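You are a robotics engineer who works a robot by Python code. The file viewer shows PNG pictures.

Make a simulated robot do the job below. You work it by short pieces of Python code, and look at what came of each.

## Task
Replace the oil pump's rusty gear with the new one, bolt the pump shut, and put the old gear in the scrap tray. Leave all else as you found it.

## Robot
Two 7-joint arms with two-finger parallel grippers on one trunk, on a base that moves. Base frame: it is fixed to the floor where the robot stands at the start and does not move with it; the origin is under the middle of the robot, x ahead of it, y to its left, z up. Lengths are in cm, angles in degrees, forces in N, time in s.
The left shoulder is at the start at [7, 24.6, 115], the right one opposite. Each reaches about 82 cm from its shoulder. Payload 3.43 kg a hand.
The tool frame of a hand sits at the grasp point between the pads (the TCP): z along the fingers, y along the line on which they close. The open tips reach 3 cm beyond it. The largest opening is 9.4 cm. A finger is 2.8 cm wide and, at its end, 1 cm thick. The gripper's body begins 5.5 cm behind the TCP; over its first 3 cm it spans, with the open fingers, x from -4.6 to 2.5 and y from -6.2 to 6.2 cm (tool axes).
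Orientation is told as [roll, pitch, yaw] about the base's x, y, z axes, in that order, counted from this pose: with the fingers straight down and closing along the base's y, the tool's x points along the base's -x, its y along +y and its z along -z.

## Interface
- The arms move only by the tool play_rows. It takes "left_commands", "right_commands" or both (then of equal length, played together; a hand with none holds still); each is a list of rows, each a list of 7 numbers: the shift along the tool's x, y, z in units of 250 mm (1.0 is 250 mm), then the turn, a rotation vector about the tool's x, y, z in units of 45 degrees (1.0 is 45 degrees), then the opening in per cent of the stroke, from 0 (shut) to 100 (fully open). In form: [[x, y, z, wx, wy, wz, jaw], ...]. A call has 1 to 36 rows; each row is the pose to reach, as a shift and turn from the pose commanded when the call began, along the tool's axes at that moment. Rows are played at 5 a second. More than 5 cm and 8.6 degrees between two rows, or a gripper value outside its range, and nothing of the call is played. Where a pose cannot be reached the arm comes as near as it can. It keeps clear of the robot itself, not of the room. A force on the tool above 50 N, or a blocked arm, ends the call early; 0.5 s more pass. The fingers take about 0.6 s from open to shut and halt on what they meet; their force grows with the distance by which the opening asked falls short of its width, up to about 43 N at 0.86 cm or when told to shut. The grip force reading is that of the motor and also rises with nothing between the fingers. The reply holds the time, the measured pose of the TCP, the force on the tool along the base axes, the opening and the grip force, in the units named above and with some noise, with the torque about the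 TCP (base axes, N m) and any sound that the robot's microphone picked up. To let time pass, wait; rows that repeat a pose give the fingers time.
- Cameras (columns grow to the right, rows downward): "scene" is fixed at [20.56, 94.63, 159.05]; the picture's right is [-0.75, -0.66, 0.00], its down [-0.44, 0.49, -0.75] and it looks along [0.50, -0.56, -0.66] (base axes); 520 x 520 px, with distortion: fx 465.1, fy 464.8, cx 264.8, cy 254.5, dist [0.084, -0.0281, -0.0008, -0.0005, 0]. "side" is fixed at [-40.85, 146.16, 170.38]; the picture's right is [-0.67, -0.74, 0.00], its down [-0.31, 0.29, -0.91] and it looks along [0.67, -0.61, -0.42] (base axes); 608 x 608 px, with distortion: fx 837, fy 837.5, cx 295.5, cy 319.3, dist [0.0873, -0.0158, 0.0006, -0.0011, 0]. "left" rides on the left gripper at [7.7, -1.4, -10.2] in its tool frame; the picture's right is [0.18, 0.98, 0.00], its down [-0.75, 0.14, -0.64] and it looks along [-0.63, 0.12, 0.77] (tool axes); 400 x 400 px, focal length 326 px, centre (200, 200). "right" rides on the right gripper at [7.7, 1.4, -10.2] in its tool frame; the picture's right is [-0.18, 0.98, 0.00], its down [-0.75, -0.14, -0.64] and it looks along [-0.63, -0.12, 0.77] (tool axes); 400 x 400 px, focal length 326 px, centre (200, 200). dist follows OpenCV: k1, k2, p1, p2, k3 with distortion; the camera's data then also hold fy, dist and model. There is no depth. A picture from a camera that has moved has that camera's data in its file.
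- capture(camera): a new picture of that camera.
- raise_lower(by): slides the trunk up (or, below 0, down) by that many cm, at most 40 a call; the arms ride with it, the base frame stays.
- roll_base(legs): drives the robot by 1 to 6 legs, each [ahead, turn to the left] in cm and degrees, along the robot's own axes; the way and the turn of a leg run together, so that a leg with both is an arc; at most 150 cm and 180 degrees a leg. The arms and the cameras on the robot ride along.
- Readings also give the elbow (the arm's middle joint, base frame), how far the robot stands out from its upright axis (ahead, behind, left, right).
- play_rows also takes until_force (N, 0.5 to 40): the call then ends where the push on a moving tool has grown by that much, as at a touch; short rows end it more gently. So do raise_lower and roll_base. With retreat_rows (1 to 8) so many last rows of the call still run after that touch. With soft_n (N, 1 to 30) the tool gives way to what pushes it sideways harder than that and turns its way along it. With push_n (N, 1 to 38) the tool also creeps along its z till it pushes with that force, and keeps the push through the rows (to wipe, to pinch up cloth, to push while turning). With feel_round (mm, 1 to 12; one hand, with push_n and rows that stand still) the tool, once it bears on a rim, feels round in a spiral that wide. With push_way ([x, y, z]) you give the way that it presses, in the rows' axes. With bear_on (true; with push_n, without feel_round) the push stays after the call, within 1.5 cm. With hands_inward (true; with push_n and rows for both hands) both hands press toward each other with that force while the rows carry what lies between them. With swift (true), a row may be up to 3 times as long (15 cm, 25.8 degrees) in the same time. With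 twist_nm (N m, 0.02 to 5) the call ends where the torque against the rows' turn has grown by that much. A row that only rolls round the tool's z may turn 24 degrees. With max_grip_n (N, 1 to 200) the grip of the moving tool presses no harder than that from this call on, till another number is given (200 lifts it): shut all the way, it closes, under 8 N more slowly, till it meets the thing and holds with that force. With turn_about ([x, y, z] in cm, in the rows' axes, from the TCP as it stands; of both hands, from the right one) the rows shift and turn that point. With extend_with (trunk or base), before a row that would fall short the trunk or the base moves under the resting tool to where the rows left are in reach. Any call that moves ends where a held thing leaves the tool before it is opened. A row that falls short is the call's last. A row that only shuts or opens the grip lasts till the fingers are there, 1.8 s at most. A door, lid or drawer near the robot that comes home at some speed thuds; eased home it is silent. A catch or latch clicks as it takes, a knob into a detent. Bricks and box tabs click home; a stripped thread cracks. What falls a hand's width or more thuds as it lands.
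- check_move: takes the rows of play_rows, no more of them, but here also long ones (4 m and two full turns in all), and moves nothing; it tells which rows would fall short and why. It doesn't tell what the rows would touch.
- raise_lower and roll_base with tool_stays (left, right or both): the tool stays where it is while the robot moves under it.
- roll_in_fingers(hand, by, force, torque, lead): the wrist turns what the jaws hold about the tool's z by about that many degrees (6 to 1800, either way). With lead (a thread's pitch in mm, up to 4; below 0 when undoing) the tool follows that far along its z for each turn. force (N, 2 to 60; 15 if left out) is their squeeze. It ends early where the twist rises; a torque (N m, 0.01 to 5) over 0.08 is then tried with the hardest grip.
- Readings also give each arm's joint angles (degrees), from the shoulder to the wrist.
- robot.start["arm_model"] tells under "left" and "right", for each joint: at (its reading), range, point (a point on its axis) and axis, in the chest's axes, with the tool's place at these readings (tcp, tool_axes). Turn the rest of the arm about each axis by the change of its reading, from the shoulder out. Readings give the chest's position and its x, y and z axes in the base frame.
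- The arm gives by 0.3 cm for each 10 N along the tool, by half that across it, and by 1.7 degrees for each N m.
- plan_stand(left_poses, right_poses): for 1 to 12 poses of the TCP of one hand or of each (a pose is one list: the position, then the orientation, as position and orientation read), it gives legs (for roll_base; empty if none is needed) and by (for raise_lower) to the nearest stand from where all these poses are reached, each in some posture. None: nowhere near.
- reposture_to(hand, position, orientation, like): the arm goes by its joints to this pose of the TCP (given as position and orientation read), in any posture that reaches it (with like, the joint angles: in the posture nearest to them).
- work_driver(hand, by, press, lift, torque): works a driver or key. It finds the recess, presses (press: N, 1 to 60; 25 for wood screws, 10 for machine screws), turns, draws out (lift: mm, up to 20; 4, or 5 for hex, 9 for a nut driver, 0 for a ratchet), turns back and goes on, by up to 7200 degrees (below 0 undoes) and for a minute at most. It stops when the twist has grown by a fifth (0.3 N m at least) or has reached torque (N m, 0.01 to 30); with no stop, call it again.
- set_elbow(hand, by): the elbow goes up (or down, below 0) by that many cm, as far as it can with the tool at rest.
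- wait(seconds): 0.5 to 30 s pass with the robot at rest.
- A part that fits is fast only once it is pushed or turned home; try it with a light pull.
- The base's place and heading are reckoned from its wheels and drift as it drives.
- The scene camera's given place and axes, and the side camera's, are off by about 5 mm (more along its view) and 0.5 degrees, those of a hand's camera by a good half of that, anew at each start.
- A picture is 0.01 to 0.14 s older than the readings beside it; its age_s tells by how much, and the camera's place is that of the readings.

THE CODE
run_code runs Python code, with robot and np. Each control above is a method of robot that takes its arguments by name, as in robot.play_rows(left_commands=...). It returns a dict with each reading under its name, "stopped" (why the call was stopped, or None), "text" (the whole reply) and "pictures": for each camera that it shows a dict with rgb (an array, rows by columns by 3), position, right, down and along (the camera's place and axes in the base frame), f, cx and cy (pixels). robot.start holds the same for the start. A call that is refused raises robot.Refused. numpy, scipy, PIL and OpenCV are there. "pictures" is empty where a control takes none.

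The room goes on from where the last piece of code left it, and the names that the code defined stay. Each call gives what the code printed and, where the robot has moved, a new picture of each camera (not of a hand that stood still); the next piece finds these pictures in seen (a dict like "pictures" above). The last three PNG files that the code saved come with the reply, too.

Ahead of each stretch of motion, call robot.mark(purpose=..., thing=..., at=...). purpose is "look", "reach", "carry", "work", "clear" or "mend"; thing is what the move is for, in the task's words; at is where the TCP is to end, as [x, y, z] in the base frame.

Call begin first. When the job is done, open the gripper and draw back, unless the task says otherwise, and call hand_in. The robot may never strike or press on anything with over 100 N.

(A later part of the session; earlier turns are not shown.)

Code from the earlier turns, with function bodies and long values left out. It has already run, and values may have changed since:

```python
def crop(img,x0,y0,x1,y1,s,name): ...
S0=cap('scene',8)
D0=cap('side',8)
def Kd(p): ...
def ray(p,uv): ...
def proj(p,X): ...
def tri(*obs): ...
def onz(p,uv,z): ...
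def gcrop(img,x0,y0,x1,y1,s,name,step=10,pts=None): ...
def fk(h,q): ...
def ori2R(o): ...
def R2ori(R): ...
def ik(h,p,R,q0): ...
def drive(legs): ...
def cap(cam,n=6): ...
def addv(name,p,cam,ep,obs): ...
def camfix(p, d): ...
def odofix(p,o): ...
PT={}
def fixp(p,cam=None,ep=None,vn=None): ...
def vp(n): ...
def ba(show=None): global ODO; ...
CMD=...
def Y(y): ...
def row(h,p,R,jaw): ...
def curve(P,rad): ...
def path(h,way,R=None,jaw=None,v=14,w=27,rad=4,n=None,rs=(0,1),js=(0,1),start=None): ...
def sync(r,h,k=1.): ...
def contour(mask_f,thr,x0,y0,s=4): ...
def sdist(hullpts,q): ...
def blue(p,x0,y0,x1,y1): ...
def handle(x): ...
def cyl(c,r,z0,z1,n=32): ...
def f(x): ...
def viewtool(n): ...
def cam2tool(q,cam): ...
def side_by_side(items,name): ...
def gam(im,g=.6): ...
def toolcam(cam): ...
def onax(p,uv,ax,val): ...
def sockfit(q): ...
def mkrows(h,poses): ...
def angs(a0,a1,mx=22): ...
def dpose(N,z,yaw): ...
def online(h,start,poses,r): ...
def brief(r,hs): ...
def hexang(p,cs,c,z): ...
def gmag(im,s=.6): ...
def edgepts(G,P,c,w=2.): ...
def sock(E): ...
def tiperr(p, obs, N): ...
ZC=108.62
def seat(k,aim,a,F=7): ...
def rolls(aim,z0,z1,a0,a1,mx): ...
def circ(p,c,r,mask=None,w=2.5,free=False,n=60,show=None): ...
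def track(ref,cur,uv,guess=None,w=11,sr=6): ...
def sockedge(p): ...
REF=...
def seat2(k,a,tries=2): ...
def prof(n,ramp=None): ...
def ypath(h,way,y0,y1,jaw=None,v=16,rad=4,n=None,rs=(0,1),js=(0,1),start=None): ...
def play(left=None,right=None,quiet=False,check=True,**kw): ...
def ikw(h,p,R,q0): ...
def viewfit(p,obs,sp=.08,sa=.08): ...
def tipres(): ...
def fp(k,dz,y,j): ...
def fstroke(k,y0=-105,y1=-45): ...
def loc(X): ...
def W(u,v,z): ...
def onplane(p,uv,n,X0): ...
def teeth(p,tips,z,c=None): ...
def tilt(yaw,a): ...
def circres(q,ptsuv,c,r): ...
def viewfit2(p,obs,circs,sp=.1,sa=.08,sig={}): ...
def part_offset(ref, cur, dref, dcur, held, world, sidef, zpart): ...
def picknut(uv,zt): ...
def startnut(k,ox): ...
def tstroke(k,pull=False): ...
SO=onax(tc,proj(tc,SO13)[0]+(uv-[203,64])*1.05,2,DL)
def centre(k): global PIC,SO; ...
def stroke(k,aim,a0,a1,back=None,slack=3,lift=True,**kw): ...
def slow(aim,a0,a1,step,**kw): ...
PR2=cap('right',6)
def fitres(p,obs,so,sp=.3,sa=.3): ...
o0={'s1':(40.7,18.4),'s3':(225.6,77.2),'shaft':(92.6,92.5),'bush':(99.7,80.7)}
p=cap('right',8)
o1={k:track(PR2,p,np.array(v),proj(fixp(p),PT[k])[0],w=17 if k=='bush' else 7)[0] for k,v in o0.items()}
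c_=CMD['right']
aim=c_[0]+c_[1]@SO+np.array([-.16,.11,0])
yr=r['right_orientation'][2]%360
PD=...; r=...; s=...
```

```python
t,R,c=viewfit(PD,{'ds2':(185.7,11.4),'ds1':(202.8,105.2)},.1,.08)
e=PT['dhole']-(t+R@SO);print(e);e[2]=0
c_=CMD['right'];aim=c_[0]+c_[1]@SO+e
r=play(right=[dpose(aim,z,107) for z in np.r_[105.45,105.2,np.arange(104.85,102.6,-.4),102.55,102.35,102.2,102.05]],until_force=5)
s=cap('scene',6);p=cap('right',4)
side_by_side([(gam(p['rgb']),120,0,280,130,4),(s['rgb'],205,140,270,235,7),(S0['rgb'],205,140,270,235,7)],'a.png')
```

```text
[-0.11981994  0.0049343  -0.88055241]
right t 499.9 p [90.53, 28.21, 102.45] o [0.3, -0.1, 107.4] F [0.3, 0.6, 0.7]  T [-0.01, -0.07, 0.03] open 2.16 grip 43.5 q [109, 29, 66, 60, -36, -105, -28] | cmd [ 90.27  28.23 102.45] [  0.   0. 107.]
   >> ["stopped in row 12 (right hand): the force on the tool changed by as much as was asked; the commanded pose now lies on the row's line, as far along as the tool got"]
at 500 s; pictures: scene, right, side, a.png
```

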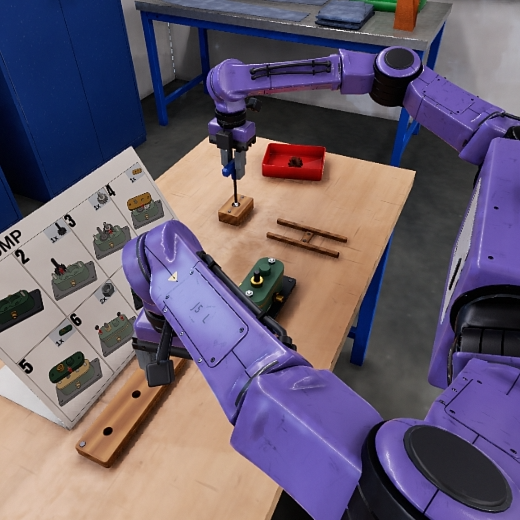

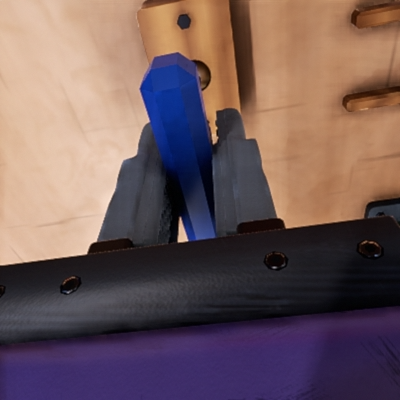

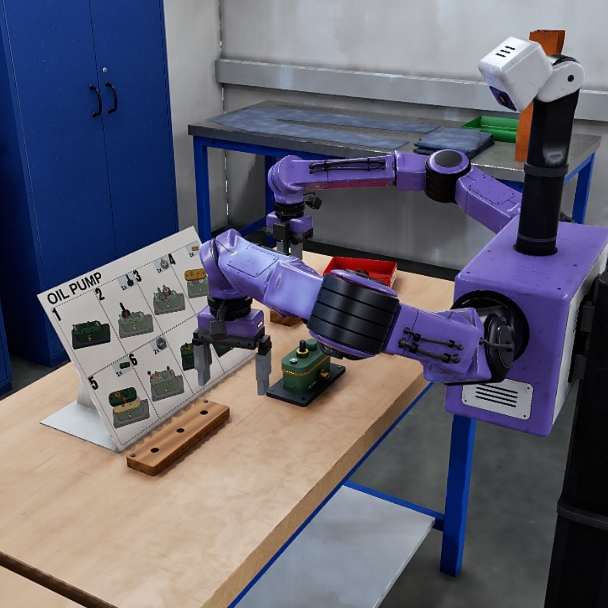

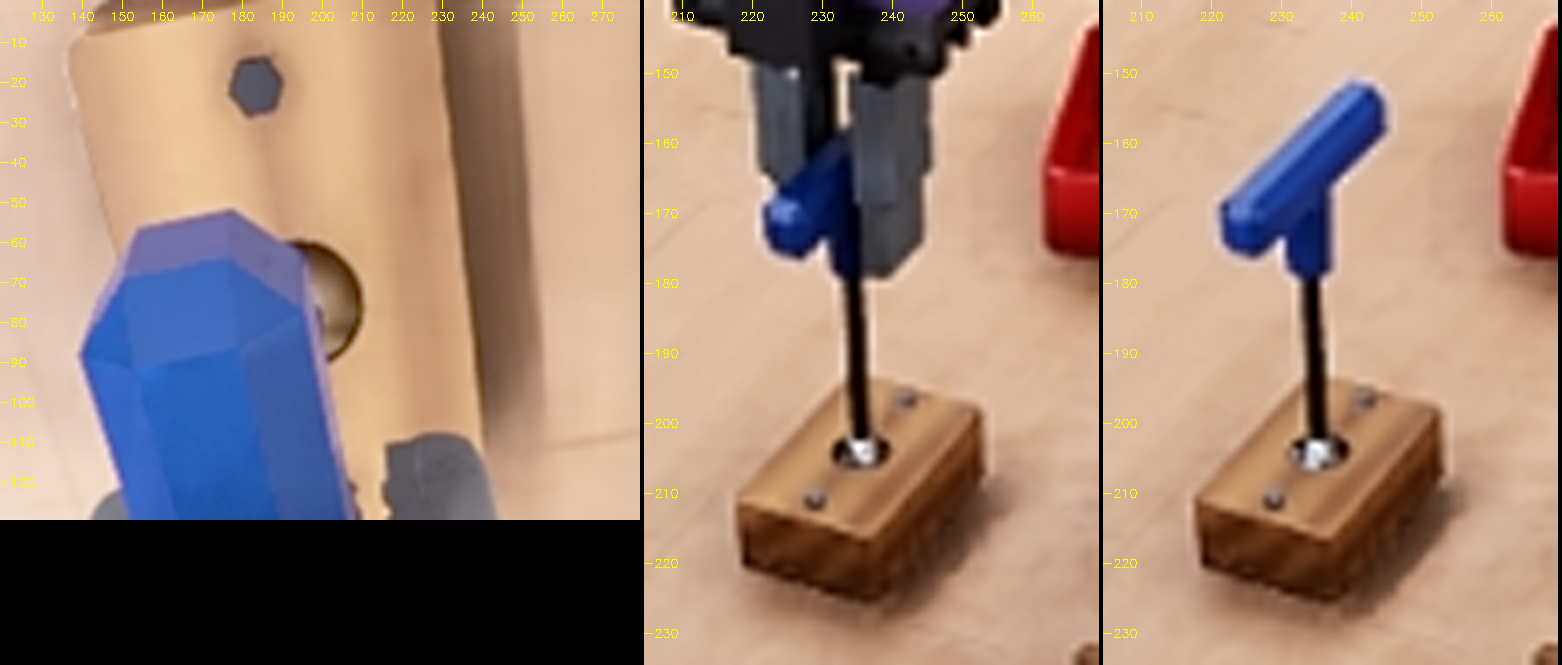

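```python
p0,R_,_j=CMD['right']
robot.mark(purpose='clear',thing='nut driver',at=[74,24,112])
P0=[(p0,R_,3.0),(p0,R_,4.5),(p0,R_,5.5),(p0,R_,6.0)]
P_=P0+ypath('right',[[p0[0],p0[1],111.5],[74,24,112]],107,107,9.2,v=16,rad=3,start=P0[-1])
r=play(right=P_)
print(r['text'])
SF=cap('scene',8);DF=cap('side',8)
side_by_side([(SF['rgb'],200,130,360,340,4),(S0['rgb'],200,130,360,340,4)],'a.png')
side_by_side([(DF['rgb'],255,320,355,415,7),(D0['rgb'],255,320,355,415,7)],'b.png')
side_by_side([(SF['rgb'],225,245,305,325,9),(S0['rgb'],225,245,305,325,9)],'c.png')
```

```text
right t 503.9 p [74.26, 24.06, 112.01] o [0.0, 0.2, 107.4] F [0.4, 0.0, 0.5]  T [-0.03, -0.01, 0.01] open 9.18 grip 0.1 q [133, 51, 64, 105, -26, -113, -3] | cmd [ 74.  24. 112.] [  0.   0. 107.]
time: 503.9
left_position: [52.85, 74.13, 105.85]
left_orientation: [-0.3, 0.1, -60.5]
left_ft_force: [0.0, 0.3, -0.4]
left_wrist_torque: [0.05, -0.01, -0.01]
left_opening: 9.22
left_grip_force: 0.1
left_joint angles: [160.4, 59.7, 25.2, 116.0, -33.7, -96.5, -15.1]
left_elbow: [20.34, 80.75, 129.5]
right_position: [74.26, 24.06, 112.01]
right_orientation: [0.0, 0.2, 107.4]
right_ft_force: [0.4, 0.0, 0.5]
right_wrist_torque: [-0.03, -0.01, 0.01]
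right_opening: 9.18
right_grip_force: 0.1
right_joint angles: [133.4, 50.9, 63.7, 104.8, -25.7, -113.0, -2.9]
right_elbow: [59.17, -5.7, 128.09]
right joints allow a turn about the tool's z of: [250.0, -210.0]
trunk travel left (down, up): [-73.2, 10.8]
robot x, y, heading: [22.52, 29.53, 19.3]
stands out: [53.0, 27.2, 57.0, 53.1]
chest position: [22.6, 29.55, 115.3]
chest axes: [[0.9441, 0.3298, -0.0001], [-0.3298, 0.9441, -0.0001], [0.0001, 0.0001, 1.0]]
at 504 s; pictures: scene, right, side, a.png, b.png, c.png
```

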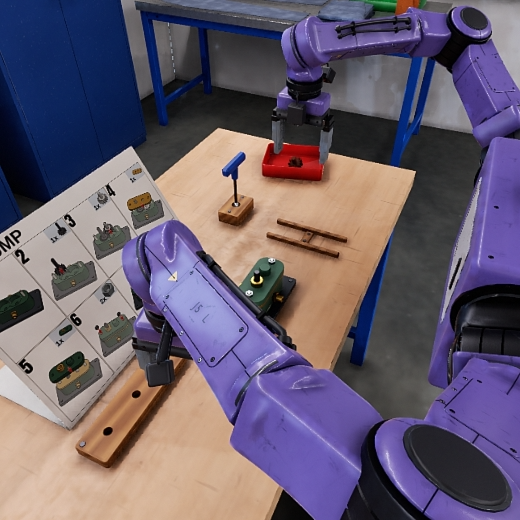

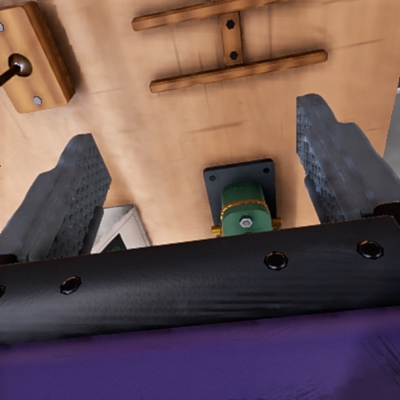

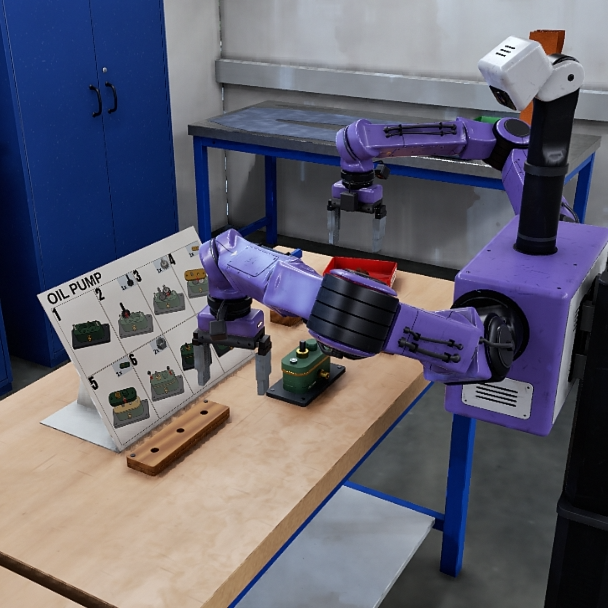

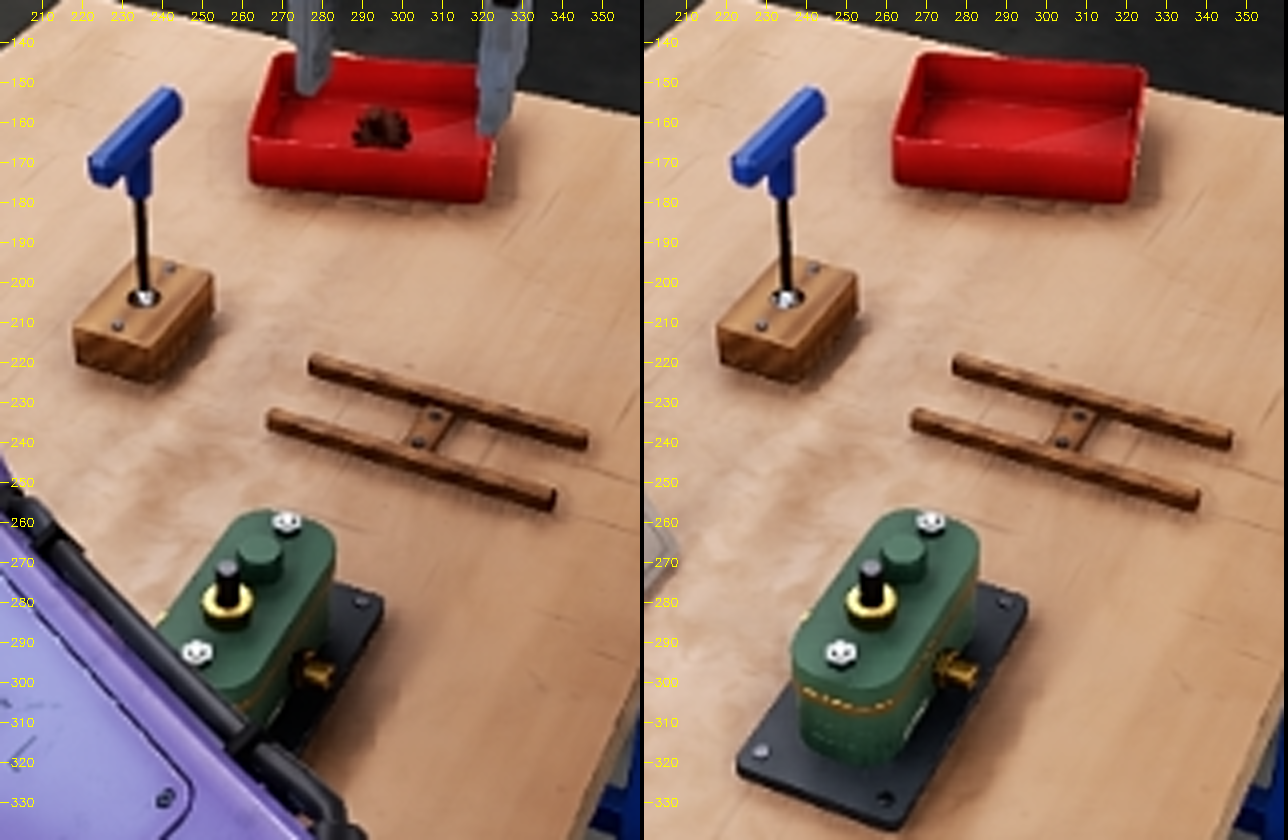

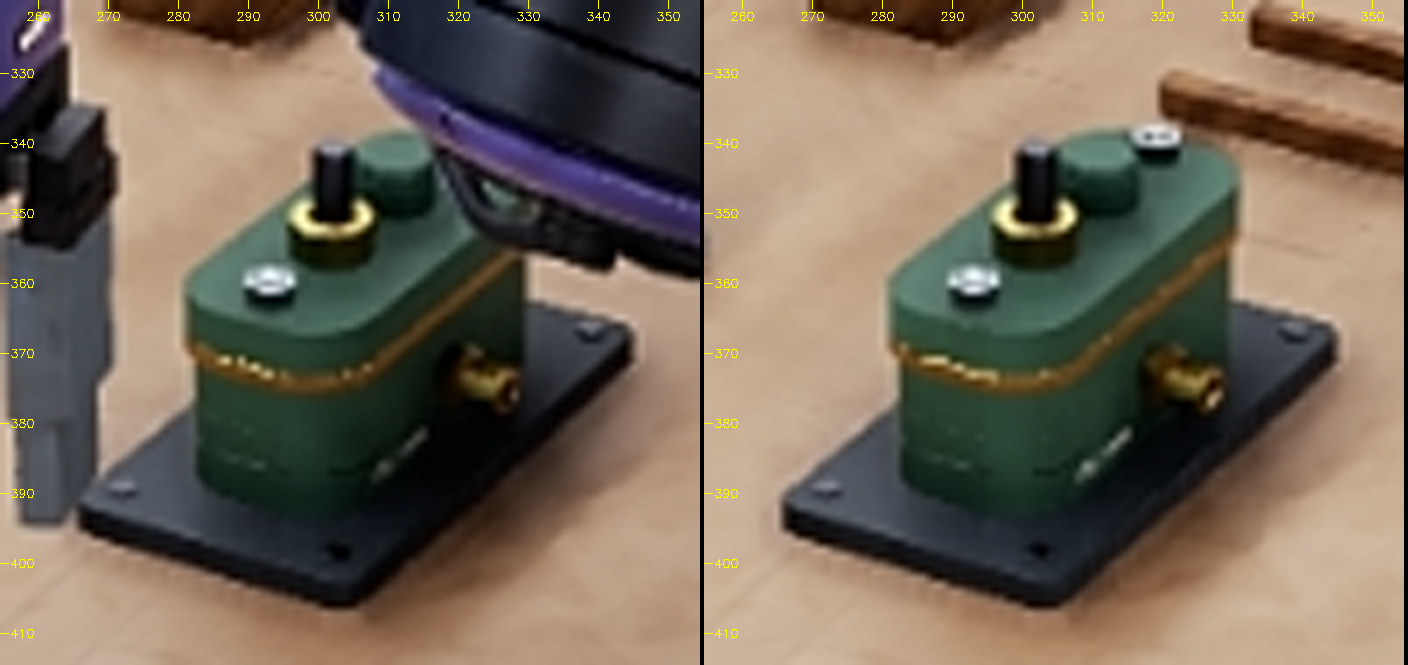

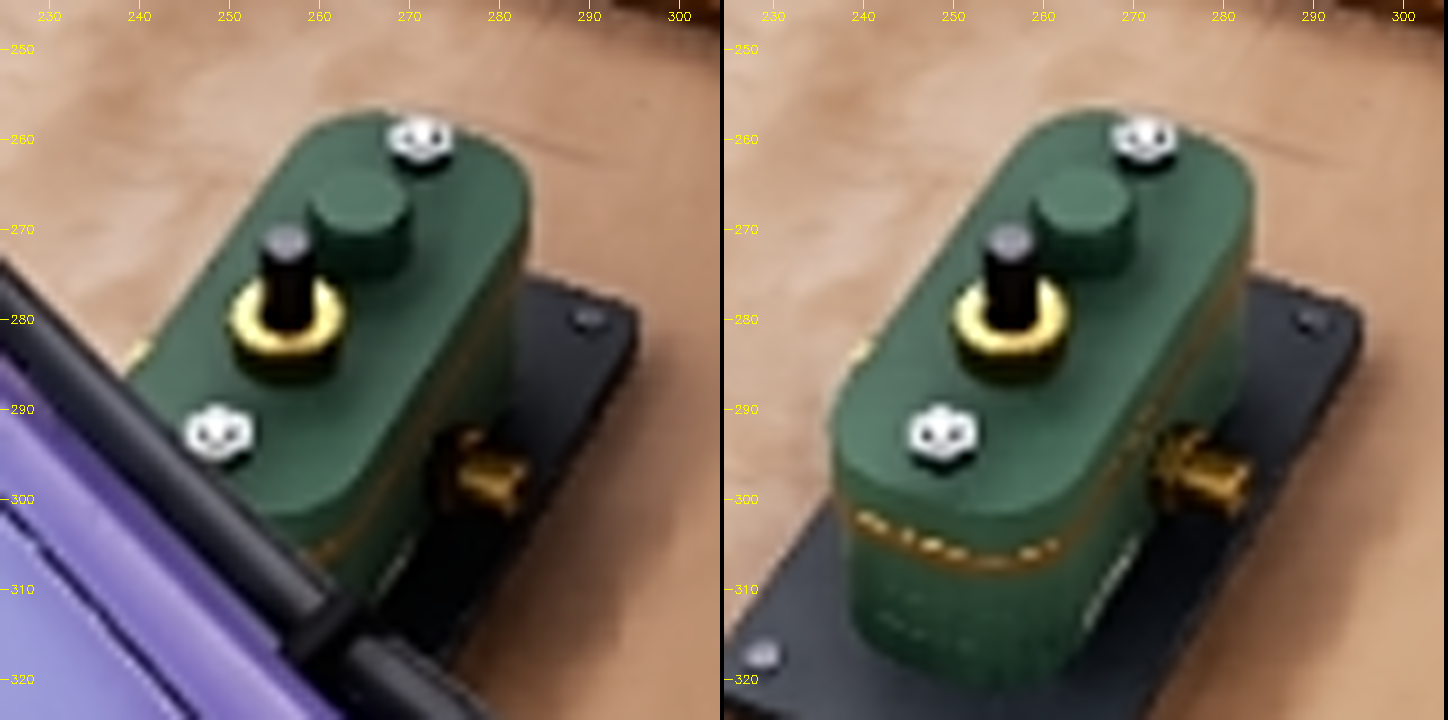

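```python
side_by_side([(SF['rgb'],0,100,420,500,2),(S0['rgb'],0,100,420,500,2)],'a.png')
side_by_side([(DF['rgb'],20,210,420,490,2),(D0['rgb'],20,210,420,490,2)],'b.png')
side_by_side([(D0['rgb'],30,220,280,460,5)],'c.png')
for n,q in (('nutL',(248.8,292.3)),('nutR',(271.2,259.7))):print(n,track(S0,SF,np.array(q),w=4,sr=3),q)
```

```text
nutL (array([248.8, 292.2]), 0.9676834940910339) (248.8, 292.3)
nutR (array([271.2, 259.8]), 0.9804266095161438) (271.2, 259.7)
at 504 s; pictures: a.png, b.png, c.png
```

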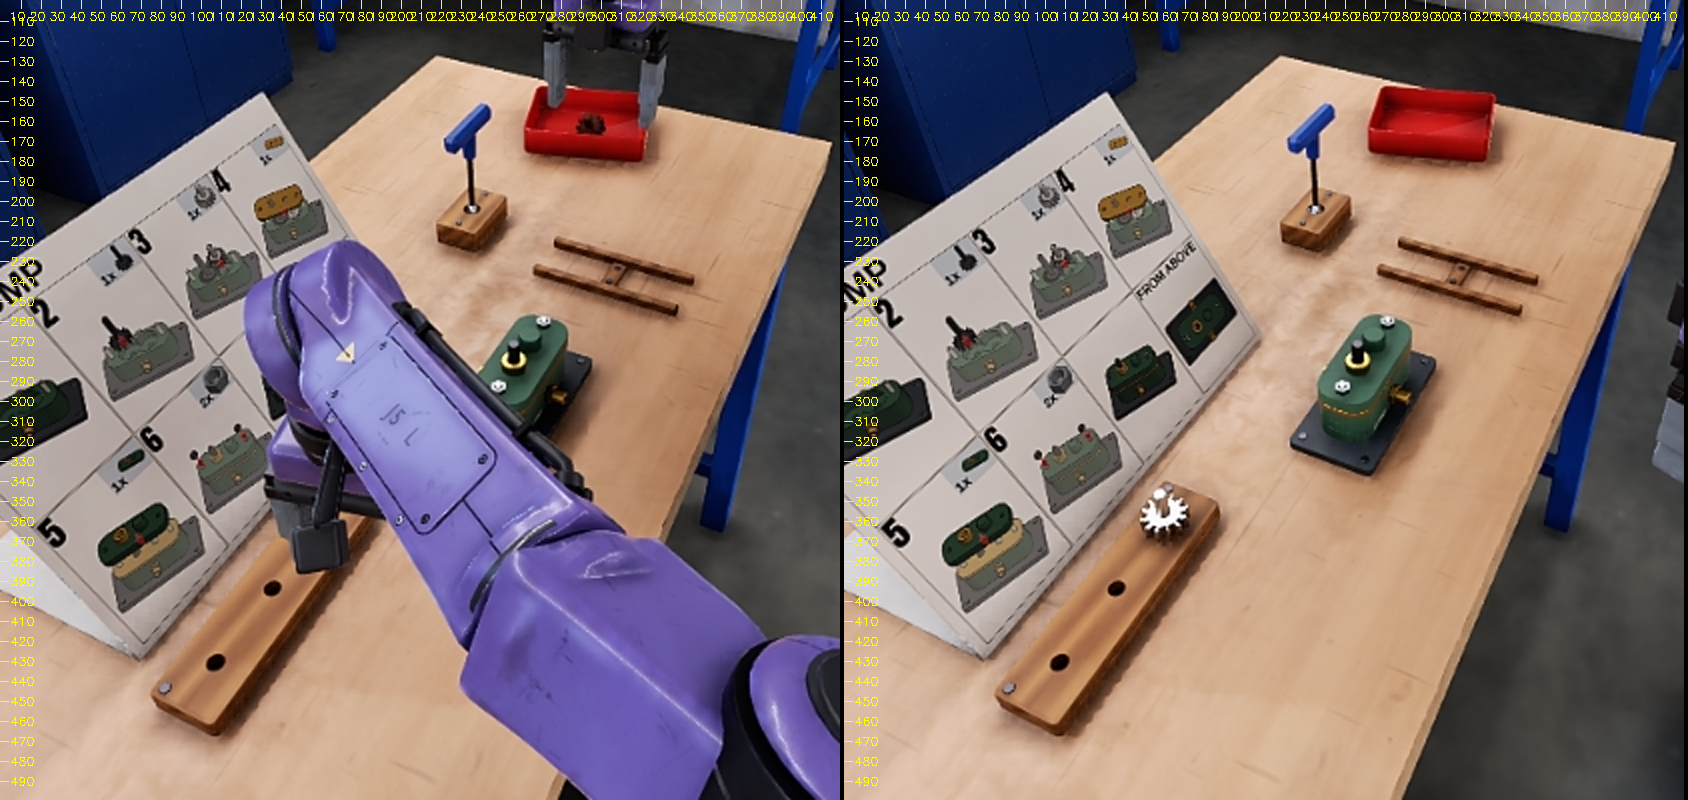

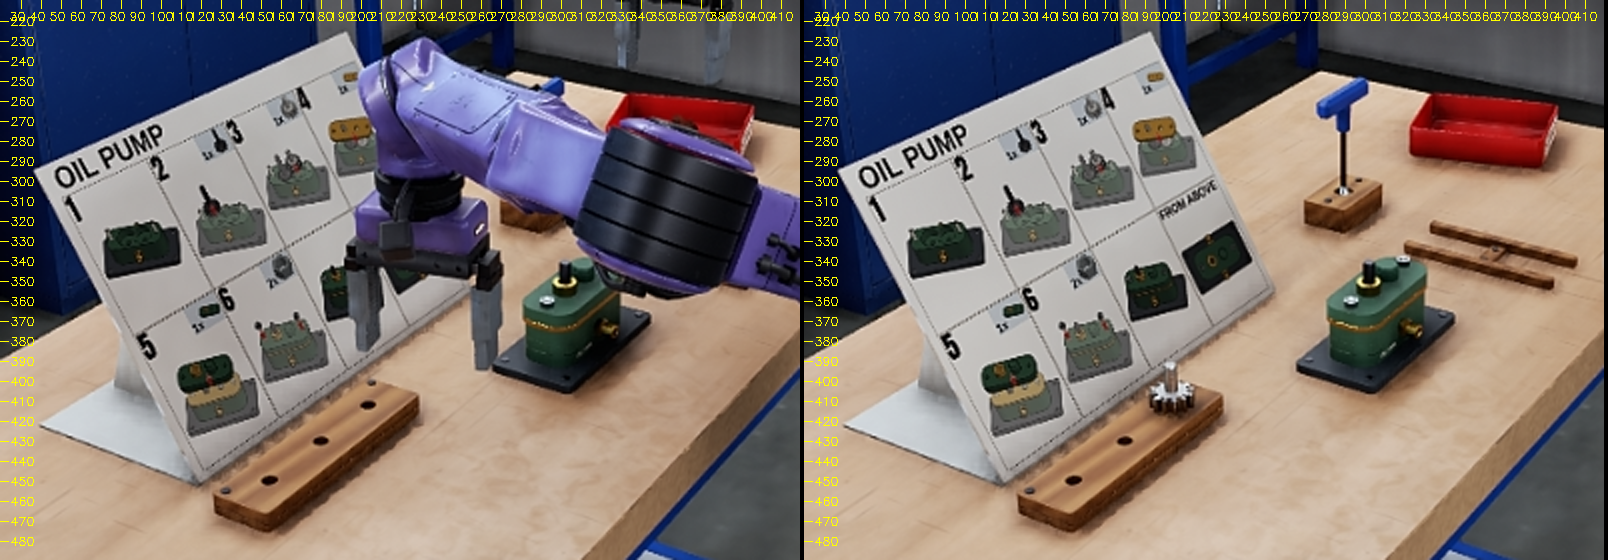

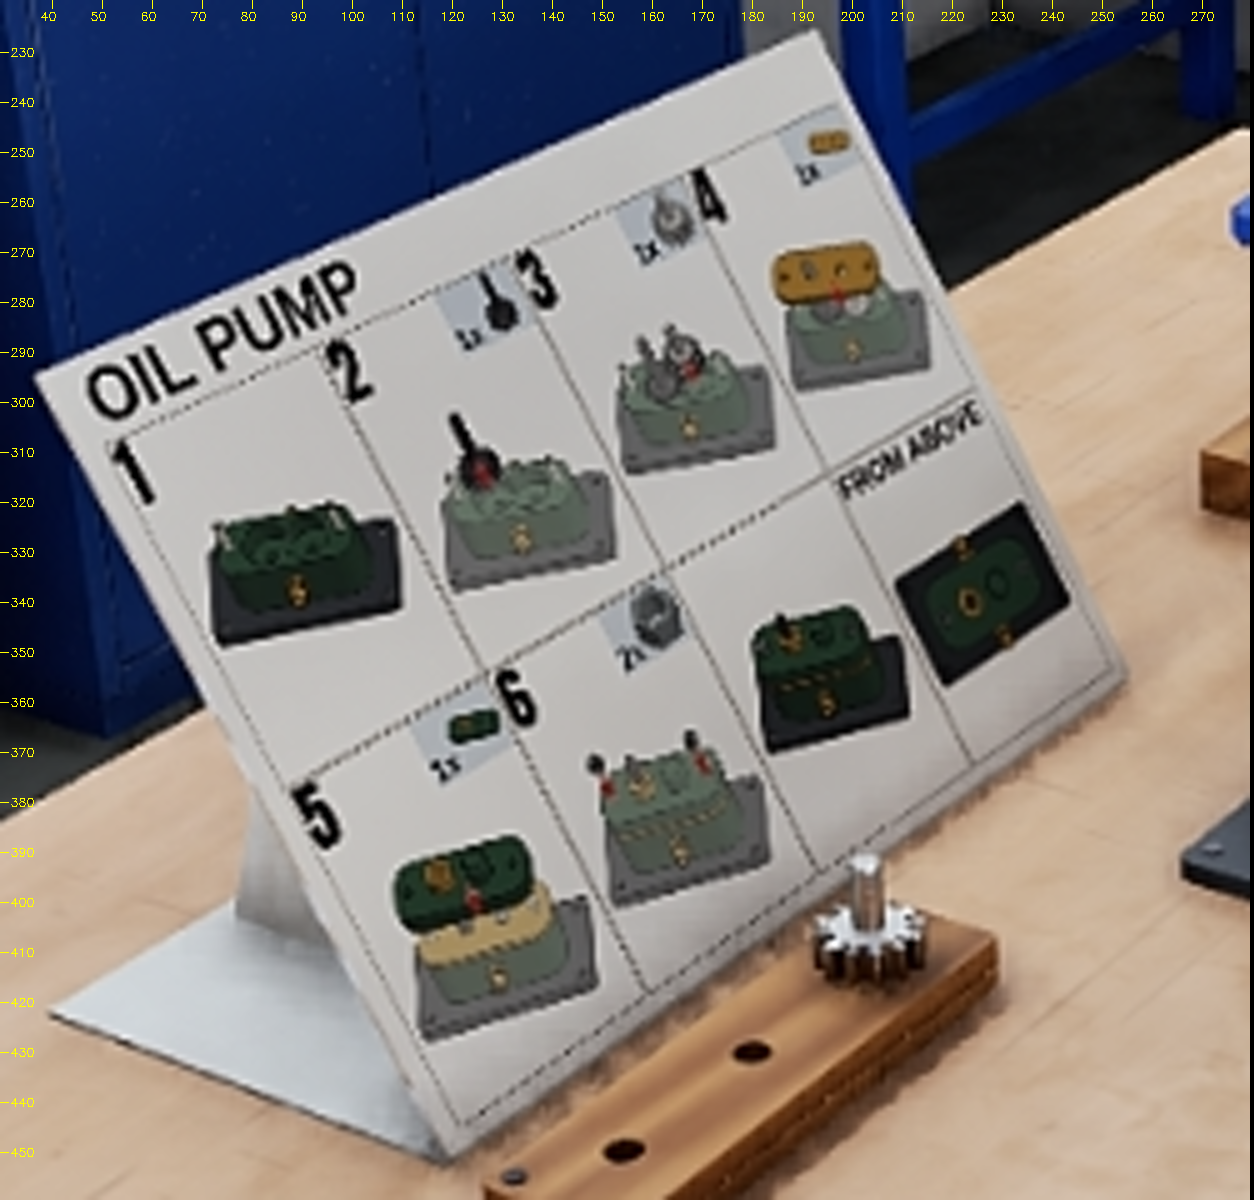

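Request:
hand_in()

```text
Handed in.
```

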